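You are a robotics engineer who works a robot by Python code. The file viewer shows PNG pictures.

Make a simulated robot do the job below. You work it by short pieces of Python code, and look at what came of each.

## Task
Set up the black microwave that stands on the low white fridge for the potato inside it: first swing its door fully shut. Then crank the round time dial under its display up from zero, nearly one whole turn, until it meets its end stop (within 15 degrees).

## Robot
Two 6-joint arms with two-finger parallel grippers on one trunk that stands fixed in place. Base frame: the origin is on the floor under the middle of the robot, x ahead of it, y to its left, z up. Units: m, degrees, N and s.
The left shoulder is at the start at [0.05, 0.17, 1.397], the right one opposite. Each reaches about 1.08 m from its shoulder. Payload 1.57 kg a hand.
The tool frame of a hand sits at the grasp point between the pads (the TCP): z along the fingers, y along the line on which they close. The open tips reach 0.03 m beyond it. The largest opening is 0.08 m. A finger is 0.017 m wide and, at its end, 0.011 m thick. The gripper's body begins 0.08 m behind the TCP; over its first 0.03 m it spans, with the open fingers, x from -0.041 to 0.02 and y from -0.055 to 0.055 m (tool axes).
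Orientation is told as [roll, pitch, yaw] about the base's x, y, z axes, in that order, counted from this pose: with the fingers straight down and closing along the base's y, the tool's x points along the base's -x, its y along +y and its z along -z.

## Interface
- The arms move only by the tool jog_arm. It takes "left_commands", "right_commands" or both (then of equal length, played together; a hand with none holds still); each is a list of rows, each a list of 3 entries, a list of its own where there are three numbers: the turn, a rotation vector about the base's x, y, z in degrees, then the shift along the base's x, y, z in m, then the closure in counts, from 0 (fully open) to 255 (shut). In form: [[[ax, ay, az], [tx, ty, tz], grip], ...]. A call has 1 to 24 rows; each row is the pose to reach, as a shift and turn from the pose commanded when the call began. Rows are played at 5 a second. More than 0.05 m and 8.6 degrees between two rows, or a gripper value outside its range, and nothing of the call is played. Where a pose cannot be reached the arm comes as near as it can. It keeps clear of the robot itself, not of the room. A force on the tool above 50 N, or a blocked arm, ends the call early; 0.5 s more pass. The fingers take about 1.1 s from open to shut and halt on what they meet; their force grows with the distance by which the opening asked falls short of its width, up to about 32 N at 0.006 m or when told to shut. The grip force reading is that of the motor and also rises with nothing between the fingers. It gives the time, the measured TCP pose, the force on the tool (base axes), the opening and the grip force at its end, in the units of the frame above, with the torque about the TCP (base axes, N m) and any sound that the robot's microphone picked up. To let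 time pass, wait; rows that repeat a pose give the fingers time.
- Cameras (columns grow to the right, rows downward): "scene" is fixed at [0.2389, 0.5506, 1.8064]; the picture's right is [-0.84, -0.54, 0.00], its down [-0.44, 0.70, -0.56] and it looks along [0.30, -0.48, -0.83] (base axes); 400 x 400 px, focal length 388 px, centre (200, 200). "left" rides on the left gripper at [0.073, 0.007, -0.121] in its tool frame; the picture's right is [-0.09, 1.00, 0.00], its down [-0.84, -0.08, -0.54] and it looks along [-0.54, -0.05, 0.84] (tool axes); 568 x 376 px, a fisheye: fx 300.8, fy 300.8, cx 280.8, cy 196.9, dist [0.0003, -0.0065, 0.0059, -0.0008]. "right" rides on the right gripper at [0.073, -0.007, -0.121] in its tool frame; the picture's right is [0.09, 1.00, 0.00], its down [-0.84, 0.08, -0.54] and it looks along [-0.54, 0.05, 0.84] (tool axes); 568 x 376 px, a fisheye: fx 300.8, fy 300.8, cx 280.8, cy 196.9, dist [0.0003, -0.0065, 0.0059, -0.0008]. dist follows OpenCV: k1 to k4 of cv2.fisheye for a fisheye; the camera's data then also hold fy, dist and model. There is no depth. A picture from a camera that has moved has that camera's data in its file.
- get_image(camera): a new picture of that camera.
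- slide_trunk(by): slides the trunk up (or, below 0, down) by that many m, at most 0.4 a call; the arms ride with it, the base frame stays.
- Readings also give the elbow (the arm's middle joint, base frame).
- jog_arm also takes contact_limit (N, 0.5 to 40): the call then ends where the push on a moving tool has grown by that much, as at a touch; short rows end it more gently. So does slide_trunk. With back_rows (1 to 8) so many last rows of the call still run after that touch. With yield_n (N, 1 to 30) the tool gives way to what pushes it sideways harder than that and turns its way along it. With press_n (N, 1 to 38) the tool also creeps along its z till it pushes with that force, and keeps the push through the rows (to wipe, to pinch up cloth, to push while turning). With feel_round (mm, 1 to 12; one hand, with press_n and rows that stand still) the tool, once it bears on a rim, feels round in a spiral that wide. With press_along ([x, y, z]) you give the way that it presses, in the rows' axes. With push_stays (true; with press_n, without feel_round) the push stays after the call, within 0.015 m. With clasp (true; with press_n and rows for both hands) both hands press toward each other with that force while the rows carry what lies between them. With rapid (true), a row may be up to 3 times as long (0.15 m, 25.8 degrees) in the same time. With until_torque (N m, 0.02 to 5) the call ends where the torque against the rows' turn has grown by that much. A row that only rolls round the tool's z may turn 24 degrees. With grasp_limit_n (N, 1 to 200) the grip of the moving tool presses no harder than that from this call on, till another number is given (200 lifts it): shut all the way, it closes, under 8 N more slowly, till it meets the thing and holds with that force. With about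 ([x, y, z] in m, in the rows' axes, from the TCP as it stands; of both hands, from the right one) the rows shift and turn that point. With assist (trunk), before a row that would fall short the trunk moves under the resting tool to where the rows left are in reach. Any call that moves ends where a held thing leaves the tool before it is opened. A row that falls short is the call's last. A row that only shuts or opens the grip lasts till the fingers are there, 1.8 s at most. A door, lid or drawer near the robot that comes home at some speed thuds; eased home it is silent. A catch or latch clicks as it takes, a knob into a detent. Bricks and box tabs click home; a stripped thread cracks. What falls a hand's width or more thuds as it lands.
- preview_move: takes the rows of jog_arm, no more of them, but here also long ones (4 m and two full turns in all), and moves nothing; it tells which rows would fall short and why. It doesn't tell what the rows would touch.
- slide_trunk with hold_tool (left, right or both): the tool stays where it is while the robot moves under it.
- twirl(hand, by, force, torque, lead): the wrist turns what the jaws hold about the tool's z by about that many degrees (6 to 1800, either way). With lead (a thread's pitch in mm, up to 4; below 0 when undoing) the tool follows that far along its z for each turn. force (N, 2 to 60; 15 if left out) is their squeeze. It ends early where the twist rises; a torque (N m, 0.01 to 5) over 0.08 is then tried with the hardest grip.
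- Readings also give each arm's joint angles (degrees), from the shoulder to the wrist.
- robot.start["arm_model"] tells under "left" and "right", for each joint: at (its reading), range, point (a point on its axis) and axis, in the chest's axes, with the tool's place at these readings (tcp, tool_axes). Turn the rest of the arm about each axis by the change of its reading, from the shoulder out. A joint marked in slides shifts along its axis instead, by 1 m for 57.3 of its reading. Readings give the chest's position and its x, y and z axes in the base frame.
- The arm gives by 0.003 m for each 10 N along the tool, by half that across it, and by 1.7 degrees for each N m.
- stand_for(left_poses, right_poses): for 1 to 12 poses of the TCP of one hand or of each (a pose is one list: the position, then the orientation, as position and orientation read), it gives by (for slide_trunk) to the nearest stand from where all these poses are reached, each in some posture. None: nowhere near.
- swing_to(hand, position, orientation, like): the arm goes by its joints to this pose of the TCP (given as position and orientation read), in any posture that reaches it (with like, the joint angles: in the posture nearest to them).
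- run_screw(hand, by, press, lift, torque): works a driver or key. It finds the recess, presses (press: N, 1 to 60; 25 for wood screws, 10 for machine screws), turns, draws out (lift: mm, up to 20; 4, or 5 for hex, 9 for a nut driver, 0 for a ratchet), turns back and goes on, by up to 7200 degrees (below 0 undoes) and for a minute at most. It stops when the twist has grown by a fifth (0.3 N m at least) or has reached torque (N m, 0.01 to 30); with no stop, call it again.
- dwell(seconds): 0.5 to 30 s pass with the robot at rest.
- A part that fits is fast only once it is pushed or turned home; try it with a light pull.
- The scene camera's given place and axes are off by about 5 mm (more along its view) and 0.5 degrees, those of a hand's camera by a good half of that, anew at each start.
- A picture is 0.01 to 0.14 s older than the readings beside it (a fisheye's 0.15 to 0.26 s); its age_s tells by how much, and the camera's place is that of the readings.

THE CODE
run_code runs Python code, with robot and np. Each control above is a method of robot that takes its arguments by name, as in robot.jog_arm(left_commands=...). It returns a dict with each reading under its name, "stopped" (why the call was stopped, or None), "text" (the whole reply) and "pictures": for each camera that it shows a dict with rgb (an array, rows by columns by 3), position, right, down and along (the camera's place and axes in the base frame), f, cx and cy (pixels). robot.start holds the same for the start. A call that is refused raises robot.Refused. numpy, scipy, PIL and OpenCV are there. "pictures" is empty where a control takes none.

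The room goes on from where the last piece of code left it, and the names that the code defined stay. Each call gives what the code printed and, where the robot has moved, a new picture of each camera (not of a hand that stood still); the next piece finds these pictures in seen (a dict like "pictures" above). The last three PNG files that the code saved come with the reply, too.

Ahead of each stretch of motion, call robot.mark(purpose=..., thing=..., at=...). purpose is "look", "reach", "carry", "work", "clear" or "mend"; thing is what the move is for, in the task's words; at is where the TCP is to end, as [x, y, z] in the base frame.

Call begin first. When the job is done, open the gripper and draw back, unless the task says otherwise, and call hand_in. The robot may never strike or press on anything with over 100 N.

Request:
begin()

```text
The code runs in /workdir/runs/start0.
time: 0.0
left_position: [0.4114, 0.5024, 1.1763]
left_orientation: [0.0, 0.0, 0.0]
left_force: [-0.3, 0.2, -0.1]
left_wrist_torque: [0.01, 0.01, 0.01]
left_finger_gap: 0.0801
left_finger_force: 0.0
left_joint angles: [42.7, 0.0, 3.1, 2.2, 0.0, -90.0, -42.7]
left_elbow: [0.3366, 0.4328, 1.3967]
right_position: [0.7272, -0.2811, 1.1775]
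right_orientation: [0.0, 0.0, -0.1]
right_force: [0.4, 0.0, 0.2]
right_wrist_torque: [0.02, 0.0, 0.0]
right_finger_gap: 0.0799
right_finger_force: 0.1
right_joint angles: [9.4, 0.0, 7.5, 9.0, 0.0, -90.0, -9.4]
right_elbow: [0.6307, -0.2646, 1.3972]
trunk travel left (down, up): [-0.902, 0.068]
chest position: [-0.0004, 0.0008, 1.3976]
chest axes: [[1.0, 0.0, -0.0004], [0.0, 1.0, -0.0003], [0.0004, 0.0003, 1.0]]
at 0 s; pictures: scene, right, left
```

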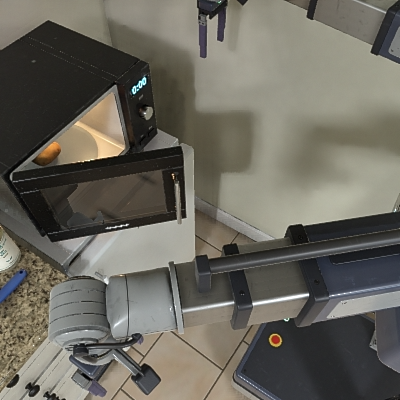

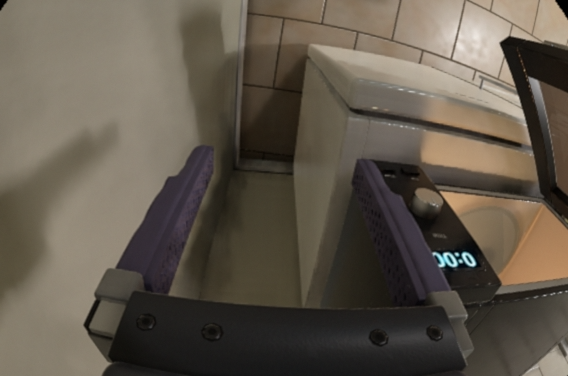

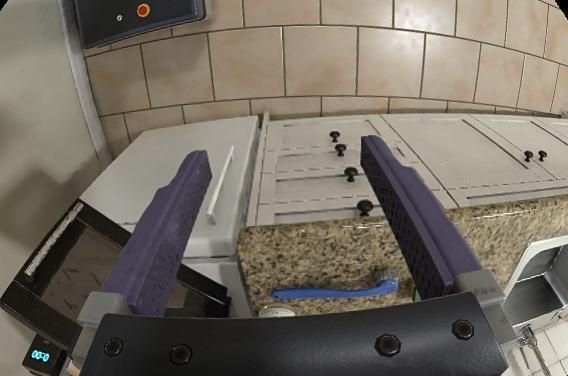

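```python
from PIL import Image
import cv2, json
print(robot.start.keys())
P=robot.start['pictures']
for k,v in P.items():
    print(k,{a:b for a,b in v.items() if a!='rgb'})
    im=Image.fromarray(v['rgb']); s=3 if k=='scene' else 2.5
    im.resize((int(im.width*s),int(im.height*s)),Image.LANCZOS).save(f'{k}0.png')
print(robot.start['arm_model'])
print(robot.start['text'])
```

```text
dict_keys(['stopped', 'text', 'time', 'left_position', 'left_orientation', 'left_force', 'left_wrist_torque', 'left_finger_gap', 'left_finger_force', 'left_joint angles', 'left_elbow', 'right_position', 'right_orientation', 'right_force', 'right_wrist_torque', 'right_finger_gap', 'right_finger_force', 'right_joint angles', 'right_elbow', 'trunk travel left (down, up)', 'chest position', 'chest axes', 'pictures', 'arm_model'])
scene {'position': array([0.2389, 0.5506, 1.8064]), 'right': array([-0.8433, -0.5375,  0.    ]), 'down': array([-0.4435,  0.6959, -0.5649]), 'along': array([ 0.3036, -0.4763, -0.8252]), 'f': 388.2, 'cx': 200.0, 'cy': 200.0, 'age_s': 0.036}
right {'position': array([ 0.6544, -0.2886,  1.2977]), 'right': array([-0.0937,  0.9955, -0.0013]), 'down': array([0.8367, 0.0795, 0.5418]), 'along': array([ 0.5395,  0.0496, -0.8405]), 'f': 300.8, 'cx': 280.8, 'cy': 196.9, 'fy': 300.8, 'dist': array([ 0.0003, -0.0065,  0.0059, -0.0008]), 'model': 'fisheye', 'age_s': 0.172}
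left {'position': array([0.3389, 0.509 , 1.2981]), 'right': array([9.230e-02, 9.958e-01, 1.000e-04]), 'down': array([ 0.8364, -0.0776,  0.5426]), 'along': array([ 0.5403, -0.05  , -0.84  ]), 'f': 300.8, 'cx': 280.8, 'cy': 196.9, 'fy': 300.8, 'dist': array([ 0.0003, -0.0065,  0.0059, -0.0008]), 'model': 'fisheye', 'age_s': 0.193}
{'left': {'at': [42.65, 0.0, 3.08, 2.15, 0.0, -90.01, -42.65], 'range': [[-107.0, 107.0], [0.0, 0.0], [0.0, 14.0], [0.0, 14.0], [-164.0, 164.0], [-115.0, 115.0], [-172.0, 172.0]], 'point': [[0.0495, 0.1696, -0.1093], [0.0495, 0.1696, 0.0007], [0.295, 0.3958, 0.0009], [0.3374, 0.4348, 0.0009], [0.3374, 0.4348, 0.0009], [0.4109, 0.5025, 0.001], [0.4109, 0.5026, -0.064]], 'axis': [[-0.0004, -0.0003, 1.0], [0.0, 0.0, 0.0], [0.7355, 0.6776, 0.0005], [0.7355, 0.6776, 0.0005], [-0.7355, -0.6776, -0.0005], [0.6776, -0.7355, 0.0], [-0.0003, -0.0003, 1.0]], 'slides': [False, False, True, True, False, False, False], 'tcp': [0.411, 0.5026, -0.219], 'tool_axes': [[-1.0, -0.0001, -0.0003], [0.0, 1.0, 0.0003], [0.0003, 0.0003, -1.0]]}, 'right': {'at': [9.4, 0.0, 7.45, 8.96, 0.0, -90.0, -9.4], 'range': [[-107.0, 107.0], [0.0, 0.0], [0.0, 14.0], [0.0, 14.0], [-164.0, 164.0], [-115.0, 115.0], [-172.0, 172.0]], 'point': [[0.0495, -0.1704, -0.1094], [0.0495, -0.1704, 0.0006], [0.4541, -0.2374, 0.0008], [0.6282, -0.2662, 0.0008], [0.6282, -0.2662, 0.0008], [0.7268, -0.2826, 0.0009], [0.7268, -0.2825, -0.0641]], 'axis': [[0.0004, 0.0003, -1.0], [0.0, 0.0, 0.0], [0.9866, -0.1633, 0.0003], [0.9866, -0.1633, 0.0003], [0.9866, -0.1633, 0.0003], [-0.1633, -0.9866, -0.0003], [0.0003, 0.0002, -1.0]], 'slides': [False, False, True, True, False, False, False], 'tcp': [0.7269, -0.2825, -0.2191], 'tool_axes': [[-1.0, 0.0, -0.0003], [0.0, 1.0, 0.0002], [0.0003, 0.0002, -1.0]]}}
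time: 0.0
left_position: [0.4114, 0.5024, 1.1763]
left_orientation: [0.0, 0.0, 0.0]
left_force: [-0.3, 0.2, -0.1]
left_wrist_torque: [0.01, 0.01, 0.01]
left_finger_gap: 0.0801
left_finger_force: 0.0
left_joint angles: [42.7, 0.0, 3.1, 2.2, 0.0, -90.0, -42.7]
left_elbow: [0.3366, 0.4328, 1.3967]
right_position: [0.7272, -0.2811, 1.1775]
right_orientation: [0.0, 0.0, -0.1]
right_force: [0.4, 0.0, 0.2]
right_wrist_torque: [0.02, 0.0, 0.0]
right_finger_gap: 0.0799
right_finger_force: 0.1
right_joint angles: [9.4, 0.0, 7.5, 9.0, 0.0, -90.0, -9.4]
right_elbow: [0.6307, -0.2646, 1.3972]
trunk travel left (down, up): [-0.902, 0.068]
chest position: [-0.0004, 0.0008, 1.3976]
chest axes: [[1.0, 0.0, -0.0004], [0.0, 1.0, -0.0003], [0.0004, 0.0003, 1.0]]
at 0 s; pictures: scene0.png, right0.png, left0.png
```

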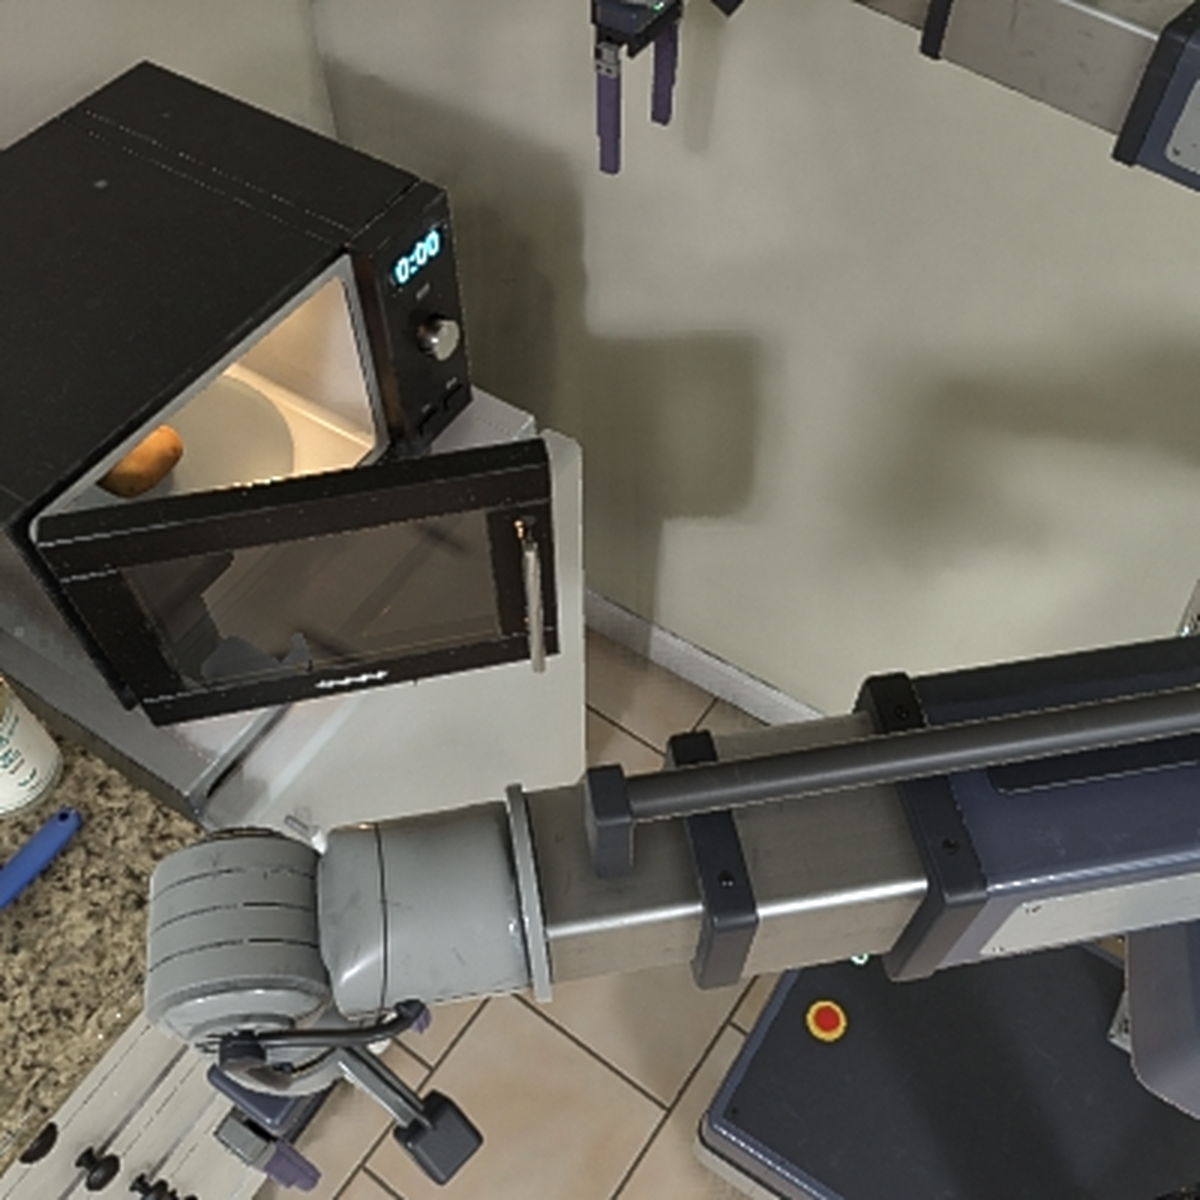

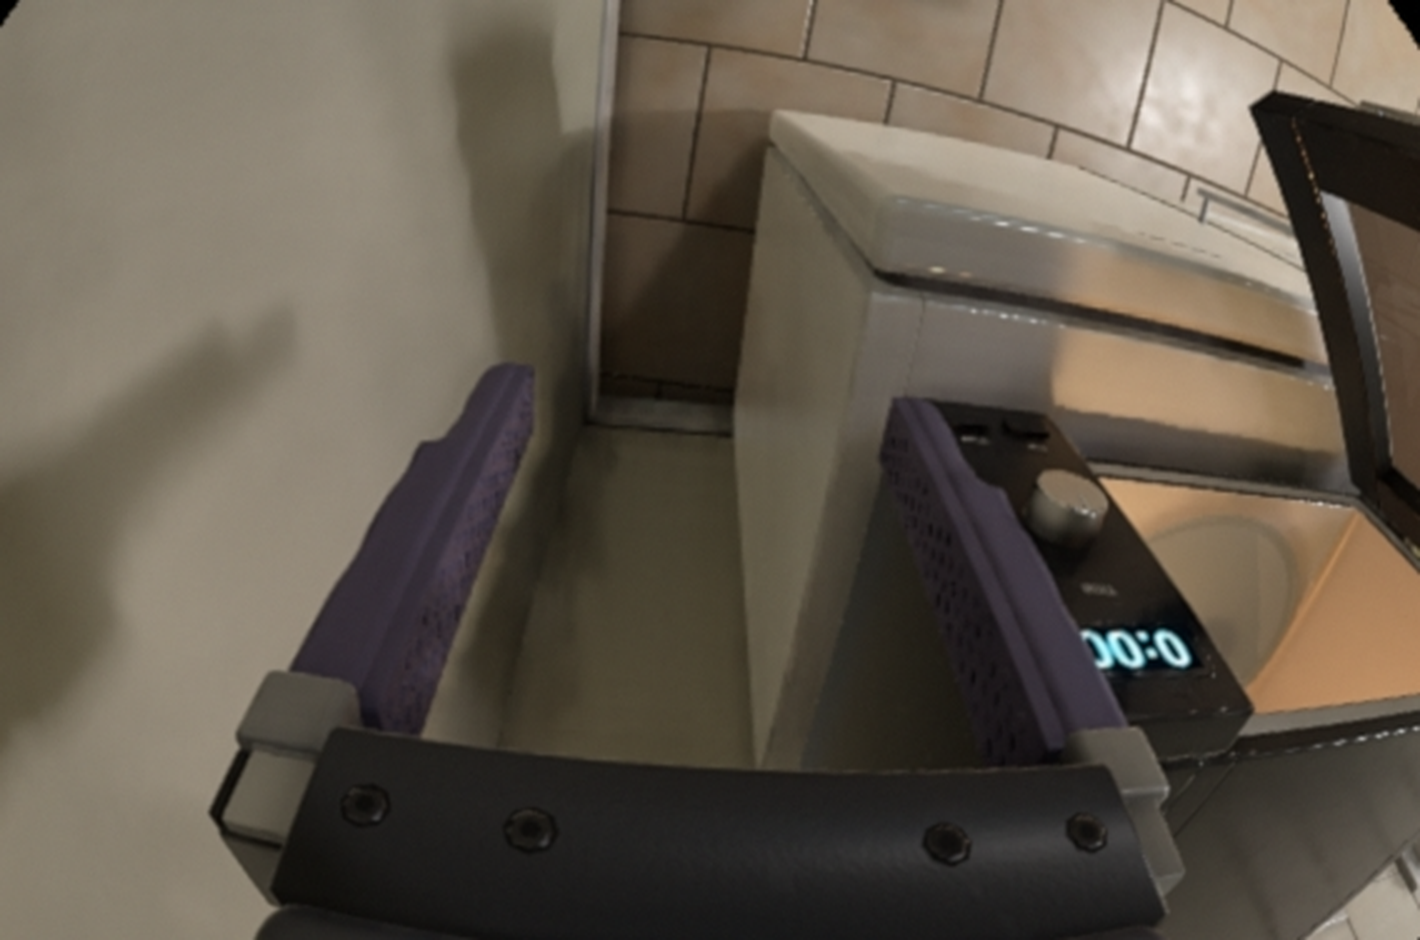

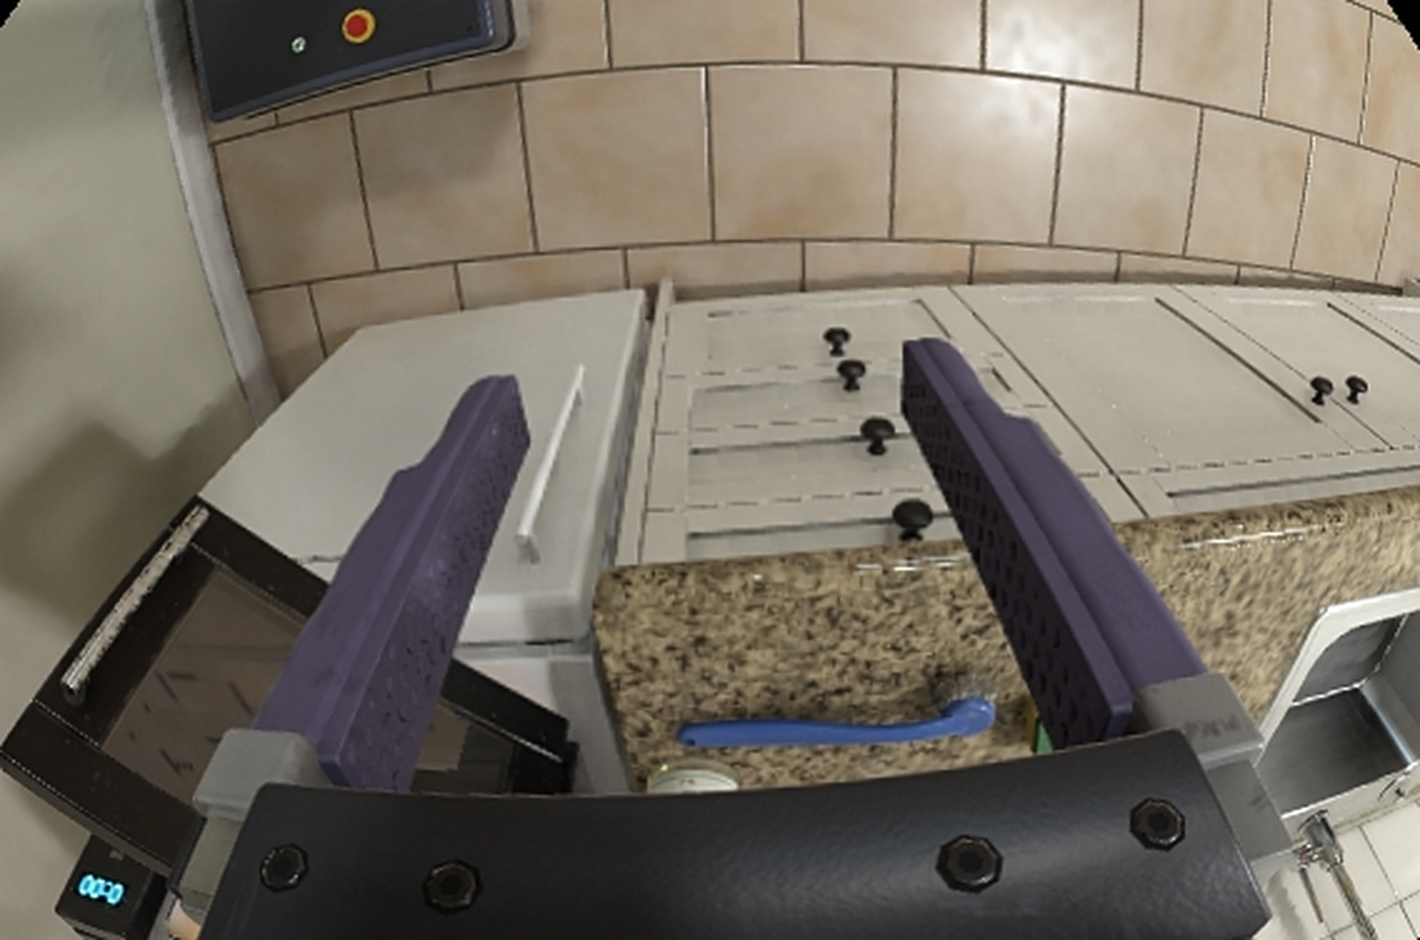

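```python
from PIL import ImageDraw
def ray(c,u,v):
    if c.get('model')=='fisheye':
        x=(u-c['cx'])/c['f']; y=(v-c['cy'])/c['fy']; td=np.hypot(x,y); t=td; k=c['dist']
        for _ in range(20):
            t=td/(1+k[0]*t**2+k[1]*t**4+k[2]*t**6+k[3]*t**8)
        d=np.array([x/td*np.sin(t),y/td*np.sin(t),np.cos(t)])
    else:
        d=np.array([(u-c['cx'])/c['f'],(v-c['cy'])/c['f'],1.])
    w=d[0]*c['right']+d[1]*c['down']+d[2]*c['along']
    return np.array(c['position']),w/np.linalg.norm(w)
def proj(c,p):
    q=np.array(p)-c['position']; d=np.array([q@c['right'],q@c['down'],q@c['along']])
    if c.get('model')=='fisheye':
        r=np.hypot(d[0],d[1]); t=np.arctan2(r,d[2]); k=c['dist']
        td=t*(1+k[0]*t**2+k[1]*t**4+k[2]*t**6+k[3]*t**8)
        return np.array([c['cx']+c['f']*td*d[0]/r,c['cy']+c['fy']*td*d[1]/r])
    return np.array([c['cx']+c['f']*d[0]/d[2],c['cy']+c['f']*d[1]/d[2]])
def tri(*rs):
    A=np.zeros((3,3));b=np.zeros(3)
    for o,d in rs:
        M=np.eye(3)-np.outer(d,d);A+=M;b+=M@o
    p=np.linalg.solve(A,b)
    return p,[float(np.linalg.norm(np.cross(p-o,d))) for o,d in rs]
def onplane(r,p0,n):
    o,d=r; n=np.array(n,float); return o+d*((np.array(p0)-o)@n)/(d@n)
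def crop(c,box,s,name,gamma=1.0,step=10,pts=()):
    a=c['rgb'].astype(float)/255
    a=(a**gamma*255).astype(np.uint8)
    im=Image.fromarray(a).crop(box); im=im.resize((im.width*s,im.height*s),Image.BICUBIC)
    d=ImageDraw.Draw(im)
    for x in range((box[0]//step+1)*step,box[2],step):
        X=(x-box[0]+.5)*s; d.line([(X,0),(X,8)],fill='yellow'); d.text((X-8,10),str(x),fill='yellow')
        for y in range((box[1]//step+1)*step,box[3],step):
            Y=(y-box[1]+.5)*s; d.point([(X,Y),(X+1,Y),(X,Y+1),(X+1,Y+1)],fill='yellow')
    for y in range((box[1]//step+1)*step,box[3],step):
        Y=(y-box[1]+.5)*s; d.line([(0,Y),(8,Y)],fill='yellow'); d.text((10,Y-5),str(y),fill='yellow')
    for p in pts:
        u,v=proj(c,p); X=(u-box[0]+.5)*s;Y=(v-box[1]+.5)*s
        d.ellipse([X-2,Y-2,X+2,Y+2],fill='red')
    im.save(name)
def avg(cam,n=6):
    ps=[robot.get_image(camera=cam)['pictures'][cam] for _ in range(n)]
    c=dict(ps[-1]); c['rgb']=np.mean([p['rgb'] for p in ps],0).round().astype(np.uint8); return c
S0=avg('scene');R0=avg('right');L0=avg('left')
crop(S0,(0,40,210,260),6,'a.png',0.6)
crop(R0,(340,20,568,320),5,'b.png',0.6)
crop(L0,(0,180,250,376),6,'c.png',0.6)
```

```text
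at 0 s; pictures: a.png, b.png, c.png
```

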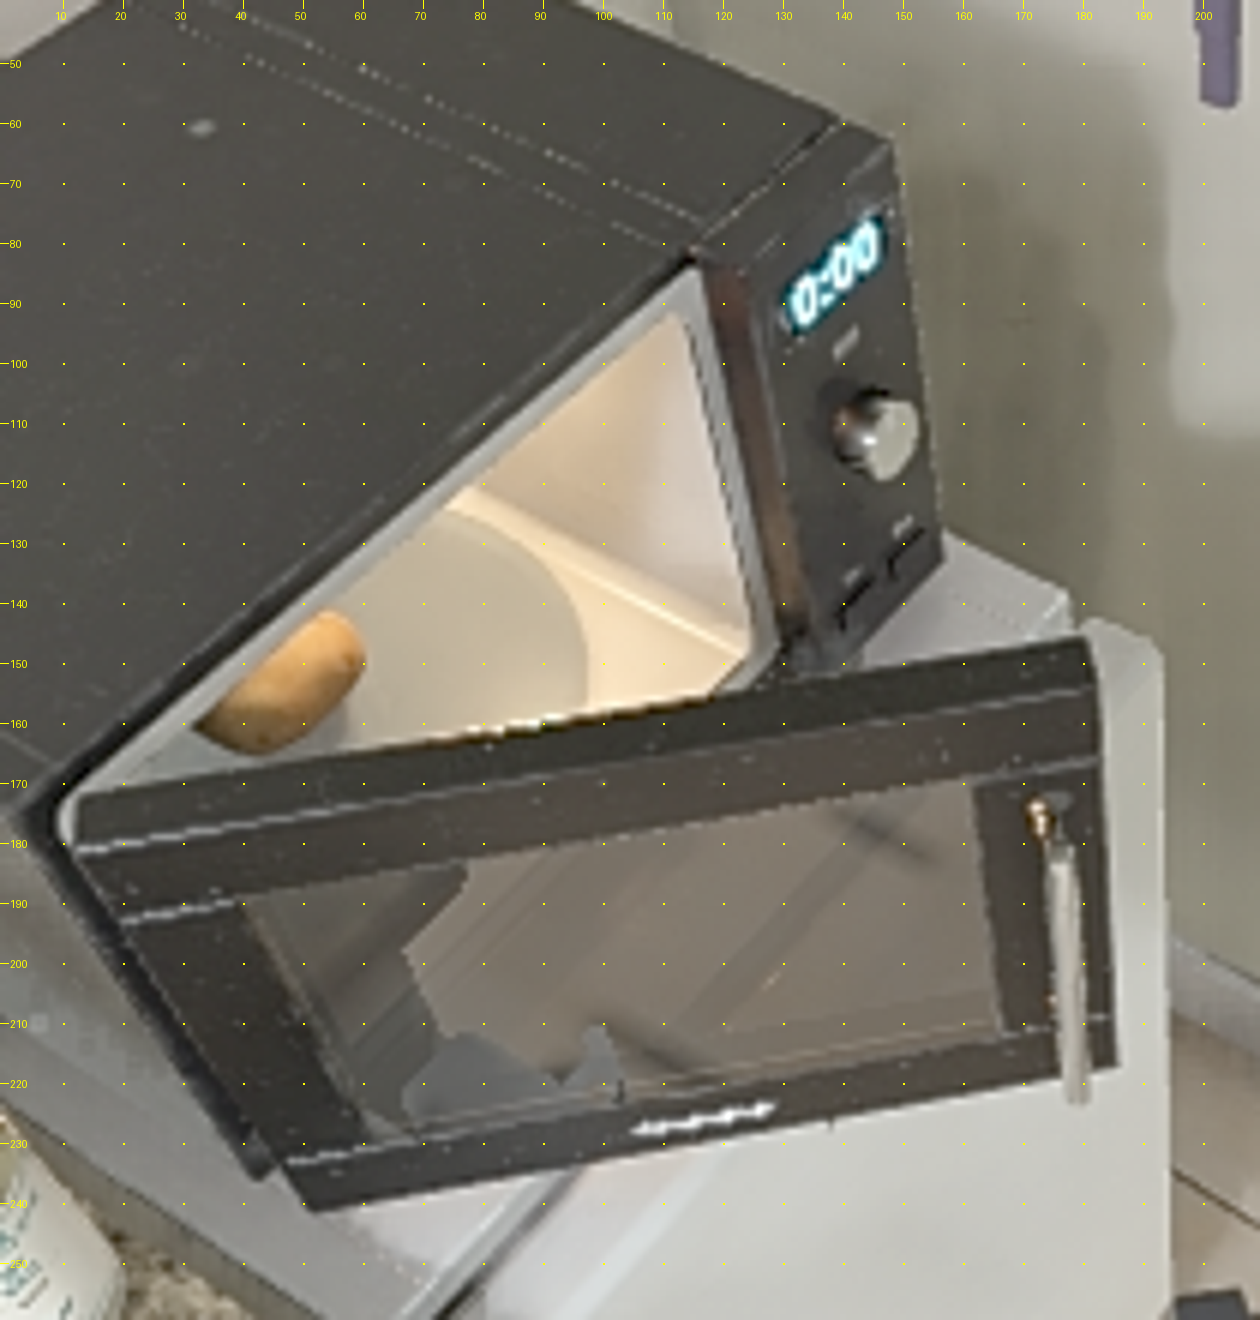

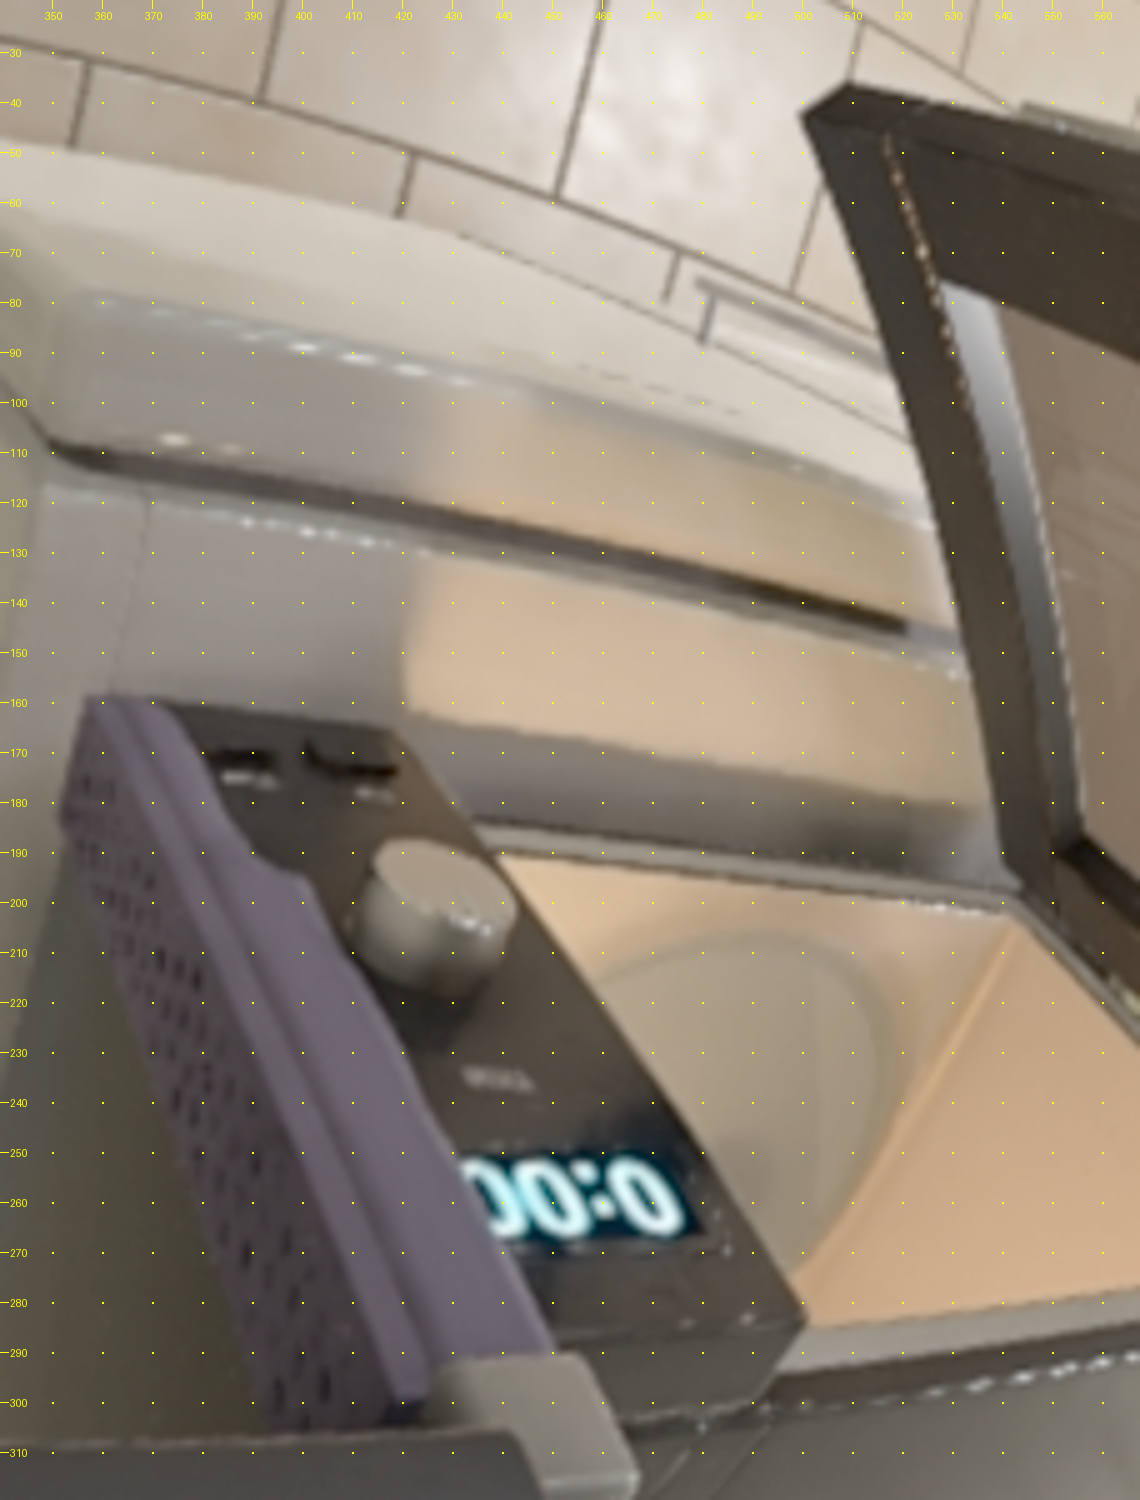

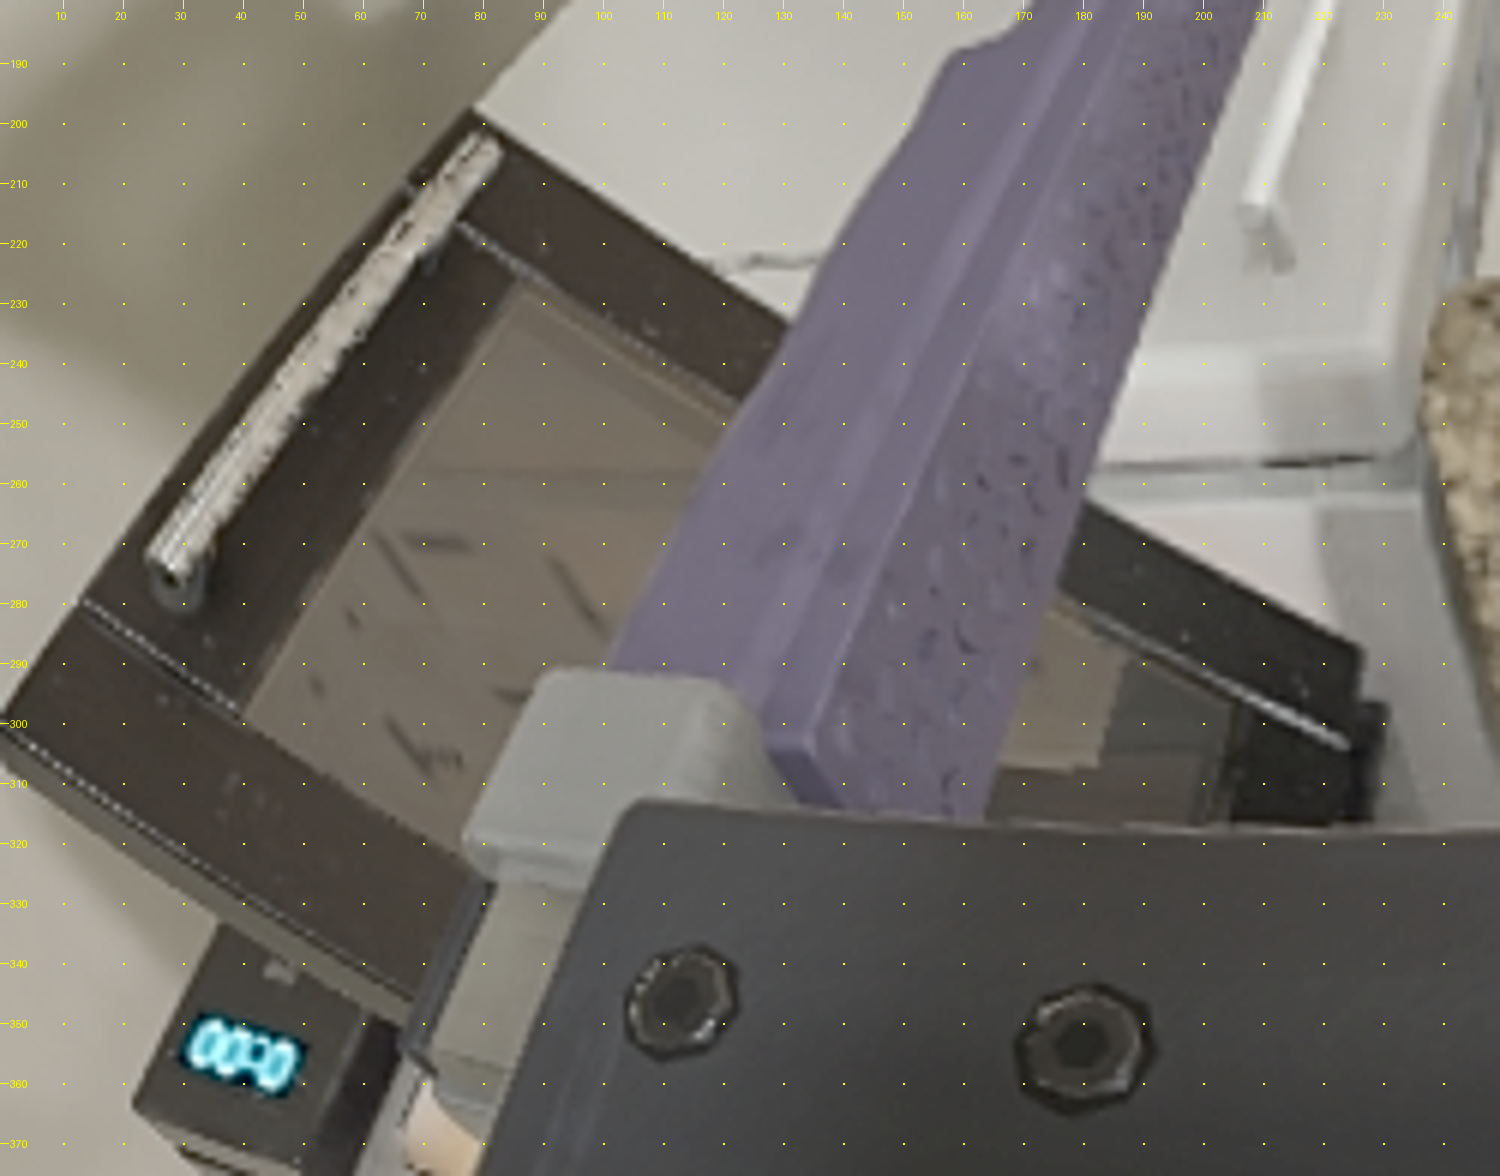

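```python
np.set_printoptions(precision=4,suppress=True)
T={
'dial face':[(S0,148,112.5),(R0,428.3,196.5)],
'colon':[(S0,137,87),(R0,459,258),(L0,42,355.5)],
'label':[(S0,140.3,96.5),(R0,439,235.5),(L0,46,341.3)],
'panel top left':[(S0,123.5,84),(R0,500.5,283),(L0,51,373)],
'panel top right':[(S0,148.3,63),(L0,21.5,363.5)],
'panel bot left':[(S0,135.5,152),(R0,418,165.5)],
'door bot free outer':[(S0,185.7,217),(R0,509,36),(L0,78,197.3)],
'door top free outer':[(S0,182,153.7),(L0,-1,300)],
'door seam free':[(S0,182.5,166),(L0,12.5,279.5)],
'door bot hinge outer':[(S0,51.5,241.5),(L0,226.5,288)],
'handle top':[(S0,176,180.5),(L0,27.5,275.5)],
'handle bot':[(S0,179,222.5),(L0,81,203)],
'win top free':[(S0,161.5,170),(L0,40,299)],
'win bot free':[(S0,166.5,211.5),(L0,86,225)],
'body bot left':[(S0,42.5,236),(L0,230.5,297)],
}
X={}
for k,v in T.items():
    p,e=tri(*[ray(*a) for a in v]); X[k]=p; print(k,p,np.array(e))
zt=X['door top free outer'][2]
for n,uv in {'top hinge outer':(11.5,181.3),'top hinge inner':(12.5,171.7),'top free inner':(180.3,145.5),'top free outer':(182,153.7),'body front left':(2,175),'body front right':(139.5,59),'body back right':(48.5,20),'panel TR':(148.3,63),'panel TL':(123.5,84),'body f mid':(114,80.5)}.items():
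    print(n,onplane(ray(S0,*uv),[0,0,zt],[0,0,1]))
# wall
for c,uv in [(R0,(248,2)),(R0,(240,158)),(S0,(196,208)),(S0,(250,238)),(L0,(86,60)),(L0,(110,160))]:
    print('wall',onplane(ray(c,*uv),[0,0,0],[0,0,1]))
```

```text
dial face [ 0.8246 -0.0887  1.0101] [0.003 0.003]
colon [ 0.8414 -0.0811  1.1034] [0.0041 0.0032 0.0031]
label [ 0.8421 -0.0897  1.064 ] [0.0047 0.0025 0.0035]
panel top left [ 0.8468 -0.0364  1.1388] [0.0035 0.0036 0.001 ]
panel top right [ 0.8421 -0.1388  1.1441] [0.0027 0.0027]
panel bot left [ 0.8496 -0.0346  0.8706] [0.0059 0.0059]
door bot free outer [0.5827 0.0783 0.8689] [0.0046 0.0007 0.0051]
door top free outer [0.5789 0.0837 1.1464] [0.0047 0.0047]
door seam free [0.5782 0.0849 1.1046] [0.0051 0.0051]
door bot hinge outer [0.8584 0.3383 0.8575] [0.0021 0.0021]
handle top [0.5722 0.1236 1.0967] [0.0035 0.0035]
handle bot [0.5685 0.1279 0.9183] [0.0054 0.0054]
win top free [0.616  0.1202 1.1027] [0.0026 0.0026]
win bot free [0.6146 0.119  0.923 ] [0.0058 0.0058]
body bot left [0.8926 0.3397 0.857 ] [0.0014 0.0014]
top hinge outer [0.8464 0.3448 1.1464]
top hinge inner [0.8646 0.3255 1.1464]
top free inner [0.6005 0.0668 1.1464]
top free outer [0.5834 0.0852 1.1464]
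body front left [0.8767 0.344  1.1464]
body front right [ 0.8735 -0.1363  1.1464]
body back right [ 1.2212 -0.1398  1.1464]
panel TR [ 0.8426 -0.1352  1.1464]
panel TL [ 0.8445 -0.0309  1.1464]
body f mid [ 0.8742 -0.0285  1.1464]
wall [ 0.5658 -0.432   0.    ]
wall [ 1.2851 -0.4274  0.    ]
wall [ 0.8933 -0.4346  0.    ]
wall [ 0.5499 -0.4288  0.    ]
wall [ 0.312  -0.4237  0.    ]
wall [ 0.8566 -0.4533  0.    ]
at 0 s; pictures: none, as the robot has not moved
```

```python
from scipy.spatial.transform import Rotation as Rot
print('brush end',tri(ray(S0,23,273),ray(L0,274,294)))
for uv in [(240,228),(300,224),(380,216)]:
    print('counter',onplane(ray(L0,*uv),[0,0,0.9],[0,0,1]))
for c,uv in [(R0,(355,78)),(R0,(348,117)),(R0,(500,113)),(L0,(228,238)),(S0,(177,138)),(S0,(192,147))]:
    print('fridge',onplane(ray(c,*uv),[0,0,0.85],[0,0,1]))
AM=robot.start['arm_model']
R00=np.diag([-1.,1,-1])
def fk(h,q,cz=1.3976):
    m=AM[h]; p=np.array(m['tcp']); R=np.array(m['tool_axes']).T
    for i in range(6,-1,-1):
        a=np.array(m['axis'][i]); d=np.radians(q[i]-m['at'][i])
        if not a.any(): continue
        if m['slides'][i]: p=p+a*d
        else:
            Q=Rot.from_rotvec(a*d).as_matrix(); o=np.array(m['point'][i]); p=o+Q@(p-o); R=Q@R
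    return p+[0,0,cz],R
def R_of(rpy): return Rot.from_euler('xyz',rpy,degrees=True).as_matrix()@R00
def rpy_of(R): return Rot.from_matrix(R@R00.T).as_euler('xyz',degrees=True)
def Rh(yaw,roll): # fingers level, heading yaw, rolled about the fingers (0: camera underneath)
    return (Rot.from_euler('z',yaw,degrees=True)*Rot.from_euler('x',roll,degrees=True)*Rot.from_euler('y',-90,degrees=True)).as_matrix()@R00
p,R=fk('right',[-10.2,0,1.6,1.7,90,10.2,168]); print(p,rpy_of(R),rpy_of(Rh(0,-78)))
p,R=fk('left',[26,0,1.7,1.7,90,-68,-43]); print(p,rpy_of(R),R)
print(robot.stand_for(left_poses=[[0.61,0.21,1.01,*rpy_of(Rh(-42,-45))],[0.815,0.09,1.01,*rpy_of(Rh(-15,-45))]],right_poses=[[0.72,-0.089,1.01,*rpy_of(Rh(0,-78))],[0.81,-0.089,1.01,*rpy_of(Rh(0,-78))]])['text'])
```

```text
brush end (array([0.8206, 0.4523, 0.9104]), [0.0017541315746924923, 0.0017541315746924116])
counter [0.6514 0.4102 0.9   ]
counter [0.6519 0.5124 0.9   ]
counter [0.6494 0.6507 0.9   ]
fridge [ 0.7202 -0.1713  0.85  ]
fridge [ 0.7837 -0.1714  0.85  ]
fridge [0.7221 0.1199 0.85  ]
fridge [0.714  0.3692 0.85  ]
fridge [ 0.7911 -0.1724  0.85  ]
fridge [ 0.7267 -0.1656  0.85  ]
[ 0.72   -0.0893  1.3985] [-90.0179  11.9829  89.9978] [-90. -12.  90.]
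[0.626  0.2239 1.3986] [-90.0085 -43.0284  48.0162] [[-0.489   0.4566  0.7433]
 [-0.5434  0.5072 -0.669 ]
 [-0.6823 -0.731   0.0001]]
by: None
at 0 s; pictures: scene
```

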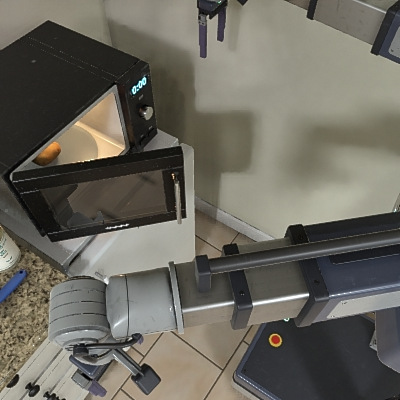

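```python
st=robot.start
def rows_from(p0,Ra,poses,grips):
    return [[list(map(float,Rot.from_matrix(R@Ra.T).as_rotvec(degrees=True))),list(map(float,np.array(p)-p0)),int(g)] for (p,R),g in zip(poses,grips)]
qa=np.array(st['right_joint angles']); qb=np.array([-10.2,0,1.6,1.7,90,10.2,166])
N=24
ss=np.arange(1,N+1)/N
rp=[fk('right',qa+(qb-qa)*s) for s in ss]
p0,Ra=fk('right',qa)
rr=rows_from(p0,Ra,rp,[0]*N)
print([round(np.degrees(Rot.from_matrix(rp[i+1][1]@rp[i][1].T).magnitude()),1) for i in range(N-1)])
print(np.array([p for p,_ in rp])[::3])
print(np.array([p+R@[0.10,0,-0.121] for p,R in rp])[::3])
r=robot.preview_move(right_commands=rr); print(r['text'])
from scipy.optimize import least_squares
def ik(h,p,R,q0,cz):
    def full(x): return [x[0],0,x[1],x[1],x[2],x[3],x[4]]
    def f(x):
        a,B=fk(h,full(x),cz); return np.r_[(a-p)*10,Rot.from_matrix(B@R.T).as_rotvec()]
    s=least_squares(f,[q0[0],q0[2],q0[4],q0[5],q0[6]]); return np.array(full(s.x)),s.cost
qlb,c=ik('left',np.array([0.601,0.194,1.3985]),Rh(-45,-47),[26,0,1.7,1.7,90,-68,-43],1.3976); print(qlb,c)
qla=np.array(st['left_joint angles'])
lp=[fk('left',qla+(qlb-qla)*s) for s in ss]
pl0,Rla=fk('left',qla)
lr=rows_from(pl0,Rla,lp,[255]*N)
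r=robot.preview_move(right_commands=rr,left_commands=lr); print(r['text'])
```

```text
[np.float64(8.9), np.float64(9.1), np.float64(9.3), np.float64(9.5), np.float64(9.7), np.float64(9.9), np.float64(10.1), np.float64(10.3), np.float64(10.4), np.float64(10.6), np.float64(10.8), np.float64(10.9), np.float64(11.0), np.float64(11.1), np.float64(11.3), np.float64(11.3), np.float64(11.4), np.float64(11.5), np.float64(11.5), np.float64(11.5), np.float64(11.6), np.float64(11.6), np.float64(11.5)]
[[ 0.7385 -0.2598  1.1796]
 [ 0.7642 -0.1924  1.195 ]
 [ 0.7818 -0.1325  1.2263]
 [ 0.7901 -0.0864  1.2683]
 [ 0.7892 -0.0581  1.3138]
 [ 0.7799 -0.0484  1.3551]
 [ 0.7632 -0.0551  1.3854]
 [ 0.7396 -0.0735  1.3994]]
[[ 0.6295 -0.2546  1.2925]
 [ 0.6411 -0.1693  1.2896]
 [ 0.6597 -0.0954  1.3178]
 [ 0.6772 -0.0499  1.371 ]
 [ 0.6861 -0.043   1.4312]
 [ 0.6818 -0.0723  1.4754]
 [ 0.6625 -0.1218  1.4857]
 [ 0.6286 -0.168   1.4578]]
right hand would fall short: row 19 (row 19: the arm can't take that pose from this posture; short by 0.013 m and 342.0 degrees; another posture of the arm reaches the last pose; with assist the robot looks for a place from which the rows are in reach)
[ 24.4363   0.       0.9969   0.9969  89.989  -69.4467 -42.9674] 5.827664263121614e-09
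right hand would fall short: row 19 (row 19: the arm can't take that pose from this posture; short by 0.013 m and 342.0 degrees; another posture of the arm reaches the last pose; with assist the robot looks for a place from which the rows are in reach)
at 0 s; pictures: scene
```

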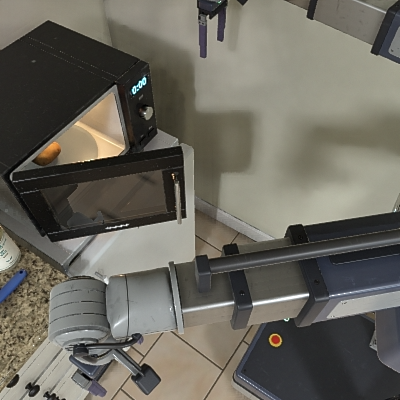

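```python
qb=np.array([-10.2,0,1.6,1.7,90,10.2,-166])
N=20
ss=np.arange(1,N+1)/N
rp=[fk('right',qa+(qb-qa)*s) for s in ss]
rr=rows_from(p0,Ra,rp,[0]*N)
print([round(float(np.degrees(Rot.from_matrix(rp[i+1][1]@rp[i][1].T).magnitude())),1) for i in range(N-1)])
print(np.array([p for p,_ in rp])[::3]); print(rpy_of(rp[-1][1]))
lp=[fk('left',qla+(qlb-qla)*s) for s in ss]
lr=rows_from(pl0,Rla,lp,[255]*N)
r=robot.preview_move(right_commands=rr,left_commands=lr); print(r['text'],r.keys())
# does the posture it ends in leave a full clockwise roll?
ext=[(rp[-1][0],Rot.from_euler('x',a,degrees=True).as_matrix()@rp[-1][1]) for a in (80,160,240,330)]
r=robot.preview_move(right_commands=rows_from(p0,Ra,rp+ext,[0]*24)); print(r['text'])
```

```text
[10.6, 10.2, 9.9, 9.5, 9.1, 8.7, 8.3, 7.9, 7.5, 7.1, 6.7, 6.4, 6.1, 5.8, 5.5, 5.4, 5.3, 5.2, 5.3]
[[ 0.7404 -0.2552  1.18  ]
 [ 0.7698 -0.1753  1.202 ]
 [ 0.7869 -0.1089  1.2451]
 [ 0.7905 -0.0654  1.2988]
 [ 0.7816 -0.0486  1.3502]
 [ 0.7618 -0.056   1.3869]
 [ 0.7321 -0.0797  1.4001]]
[-90.0181 -14.017   90.0059]
every row is in reach dict_keys(['stopped', 'text', 'every row is in reach', 'pictures'])
right hand would fall short: row 21, 22, 23, 24 (row 21: the arm can't take that pose from this posture; short by 0.002 m and 85.0 degrees; another posture of the arm reaches the last pose; with assist the robot looks for a place from which the rows are in reach)
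at 0 s; pictures: scene
```

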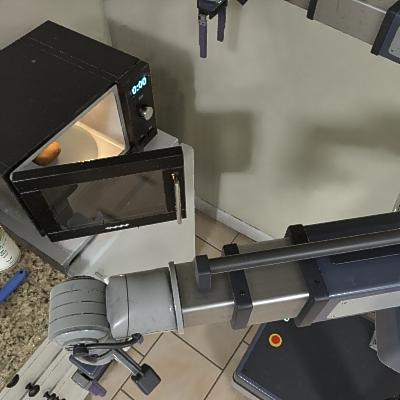

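```python
for angs in [(5,10,20,40),(-5,-10,-40,-80),(-80,-160,-240,-320)]:
    ext=[(rp[-1][0],Rot.from_euler('x',a,degrees=True).as_matrix()@rp[-1][1]) for a in angs]
    r=robot.preview_move(right_commands=rows_from(p0,Ra,rp+ext,[0]*24)); print(angs,r['text'])
print(np.array([x[0] for x in rows_from(p0,Ra,rp+[(rp[-1][0],Rot.from_euler('x',a,degrees=True).as_matrix()@rp[-1][1]) for a in (80,160,240,330)],[0]*24)]))
```

```text
(5, 10, 20, 40) every row is in reach
(-5, -10, -40, -80) right hand would fall short: row 23, 24 (row 23: joint 6 at its end (1 is at the shoulder); short by 0.002 m and 34.0 degrees; another posture of the arm reaches the last pose; with assist the robot looks for a place from which the rows are in reach)
(-80, -160, -240, -320) right hand would fall short: row 21, 22, 23, 24 (row 21: joint 6 at its end (1 is at the shoulder); short by 0.0 m and 84.0 degrees; another posture of the arm reaches the last pose; with assist the robot looks for a place from which the rows are in reach)
[[   3.2741   -5.8881    8.6028]
 [   5.8364  -12.1589   16.7511]
 [   7.6531  -18.7534   24.3844]
 [   8.6911  -25.6012   31.4438]
 [   8.9205  -32.6189   37.8728]
 [   8.3179  -39.7086   43.6195]
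 [   6.87    -46.7572   48.6393]
 [   4.5771  -53.6369   52.898 ]
 [   1.4577  -60.2065   56.3751]
 [  -2.4476  -66.3148   59.0682]
 [  -7.073   -71.8062   60.9963]
 [ -12.3256  -76.5268   62.203 ]
 [ -18.085   -80.3336   62.7582]
 [ -24.2061  -83.1033   62.7581]
 [ -30.5236  -84.7411   62.3232]
 [ -36.8594  -85.1888   61.5936]
 [ -43.0314  -84.4288   60.7227]
 [ -48.8628  -82.4866   59.8692]
 [ -54.1909  -79.4281   59.1887]
 [ -58.8746  -75.3549   58.8259]
 [   3.133   -89.9473   -3.1765]
 [  64.8393  -71.979   -64.8615]
 [ 118.7125  -16.6341 -118.6968]
 [ -80.9089  -60.9845   80.8628]]
at 0 s; pictures: scene
```

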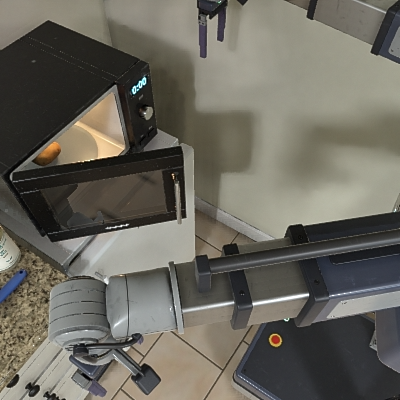

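```python
rp2=rp[1::2]
for dx in (0,0.1):
  for stp in (8,16,23.5):
    ext=[(rp[-1][0]+[dx,0,0],Rot.from_euler('x',a,degrees=True).as_matrix()@rp[-1][1]) for a in np.arange(0,14)*stp]
    r=robot.preview_move(right_commands=rows_from(p0,Ra,rp2+ext,[0]*24)); print(dx,stp,r['text'])
```

```text
0 8 every row is in reach
0 16 every row is in reach
0 23.5 right hand would fall short: row 22 (row 22: the arm can't take that pose from this posture; short by 0.002 m and 337.0 degrees; another posture of the arm reaches the last pose; with assist the robot looks for a place from which the rows are in reach)
0.1 8 every row is in reach
0.1 16 every row is in reach
0.1 23.5 right hand would fall short: row 22 (row 22: the arm can't take that pose from this posture; short by 0.002 m and 337.0 degrees; another posture of the arm reaches the last pose; with assist the robot looks for a place from which the rows are in reach)
at 0 s; pictures: scene
```

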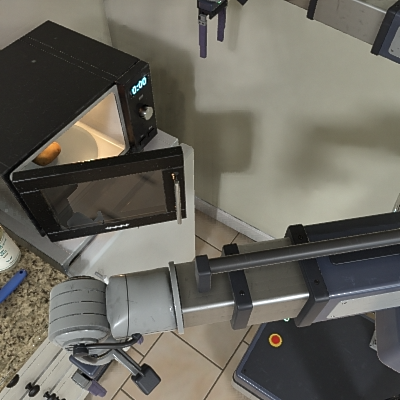

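```python
sf=np.linspace(0,1,201)
Rs=[fk('right',qa+(qb-qa)*s)[1] for s in sf]
cum=np.r_[0,np.cumsum([np.degrees(Rot.from_matrix(Rs[i+1]@Rs[i].T).magnitude()) for i in range(200)])]
w=np.r_[0.5,0.85,np.ones(17),0.85,0.6,0.3]; u=np.cumsum(w)/w.sum()
ss=np.interp(u*cum[-1],cum,sf)
rp=[fk('right',qa+(qb-qa)*s) for s in ss]; lp=[fk('left',qla+(qlb-qla)*s) for s in u]
print('cam min y',min((p+R@[0.11,0,-0.121])[1] for p,R in rp), cum[-1]/w.sum())
rr=rows_from(p0,Ra,rp,[0]*len(u)); lr=rows_from(pl0,Rla,lp,np.minimum(255,u*400))
pv=robot.preview_move(right_commands=rr,left_commands=lr); print(pv['text'])
if pv['text'].startswith('every'):
    robot.mark(purpose='reach',thing='microwave door',at=[0.601,0.194,1.01])
    r=robot.jog_arm(left_commands=lr,right_commands=rr); print(r['text'])
```

```text
cam min y -0.28172383444583965 7.542000839892148
every row is in reach
time: 5.5
left_position: [0.6008, 0.1928, 1.3976]
left_orientation: [-89.8, -43.0, 45.0]
left_force: [-0.6, 0.4, -0.7]
left_wrist_torque: [-0.02, 0.04, 0.0]
left_finger_gap: 0.0
left_finger_force: 25.0
left_joint angles: [24.3, 0.0, 1.4, 0.5, 89.9, -69.1, -43.0]
left_elbow: [0.3531, 0.31, 1.3941]
right_position: [0.7185, -0.0887, 1.3955]
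right_orientation: [-90.0, -14.2, 90.1]
right_force: [0.4, 0.4, 0.0]
right_wrist_torque: [0.02, -0.04, -0.02]
right_finger_gap: 0.0799
right_finger_force: 0.1
right_joint angles: [-10.2, 0.0, 0.9, 2.3, 89.8, 10.3, -165.6]
right_elbow: [0.398, -0.1085, 1.3998]
left joints allow a turn about the tool's z of: [130.0, -210.0]
right joints allow a turn about the tool's z of: [330.0, 0.0]
trunk travel left (down, up): [-0.902, 0.068]
chest position: [-0.0007, 0.0008, 1.3976]
chest axes: [[1.0, 0.0, -0.0002], [0.0, 1.0, -0.0003], [0.0002, 0.0003, 1.0]]
at 6 s; pictures: scene, right, left
```

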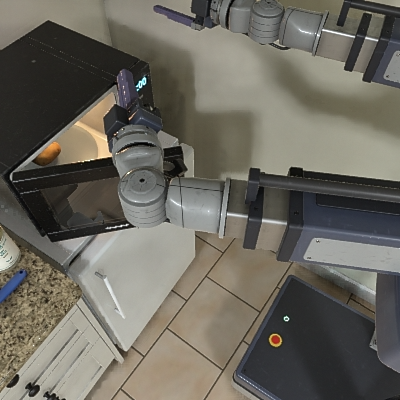

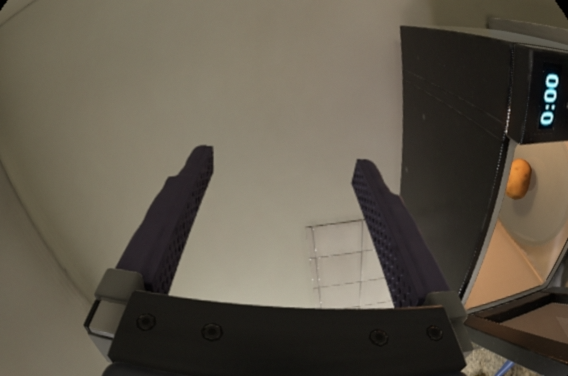

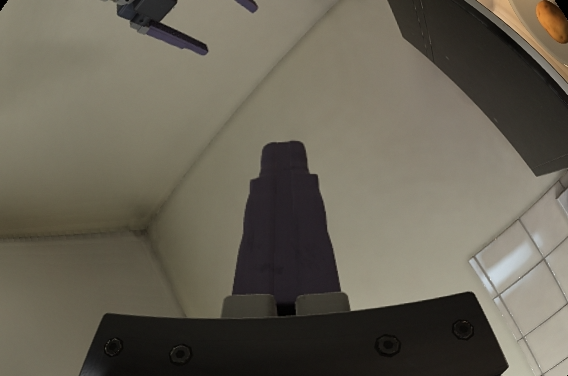

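```python
R1=avg('right'); L1=avg('left')
robot.mark(purpose='reach',thing='microwave door',at=[0.601,0.193,1.012])
r=robot.slide_trunk(by=-0.386); print(r['text'])
```

```text
time: 10.2
left_position: [0.6005, 0.1925, 1.0112]
left_orientation: [-90.0, -43.0, 45.2]
left_force: [0.7, -1.0, -0.1]
left_wrist_torque: [-0.02, -0.05, -0.03]
left_finger_gap: 0.0
left_finger_force: 24.9
left_joint angles: [24.3, 0.0, 1.4, 0.5, 90.0, -69.1, -43.1]
left_elbow: [0.3544, 0.3031, 1.013]
right_position: [0.7198, -0.089, 1.0116]
right_orientation: [-90.0, -14.2, 90.1]
right_force: [0.0, 0.3, -0.2]
right_wrist_torque: [-0.02, 0.0, -0.01]
right_finger_gap: 0.0799
right_finger_force: 0.1
right_joint angles: [-10.2, 0.0, 0.9, 2.3, 89.9, 10.3, -165.7]
right_elbow: [0.3996, -0.1038, 1.013]
trunk travel left (down, up): [-0.516, 0.454]
chest position: [0.0005, 0.0007, 1.0114]
chest axes: [[1.0, 0.0, -0.0002], [0.0, 1.0, -0.0003], [0.0002, 0.0003, 1.0]]
at 10 s; pictures: scene, right, left
```

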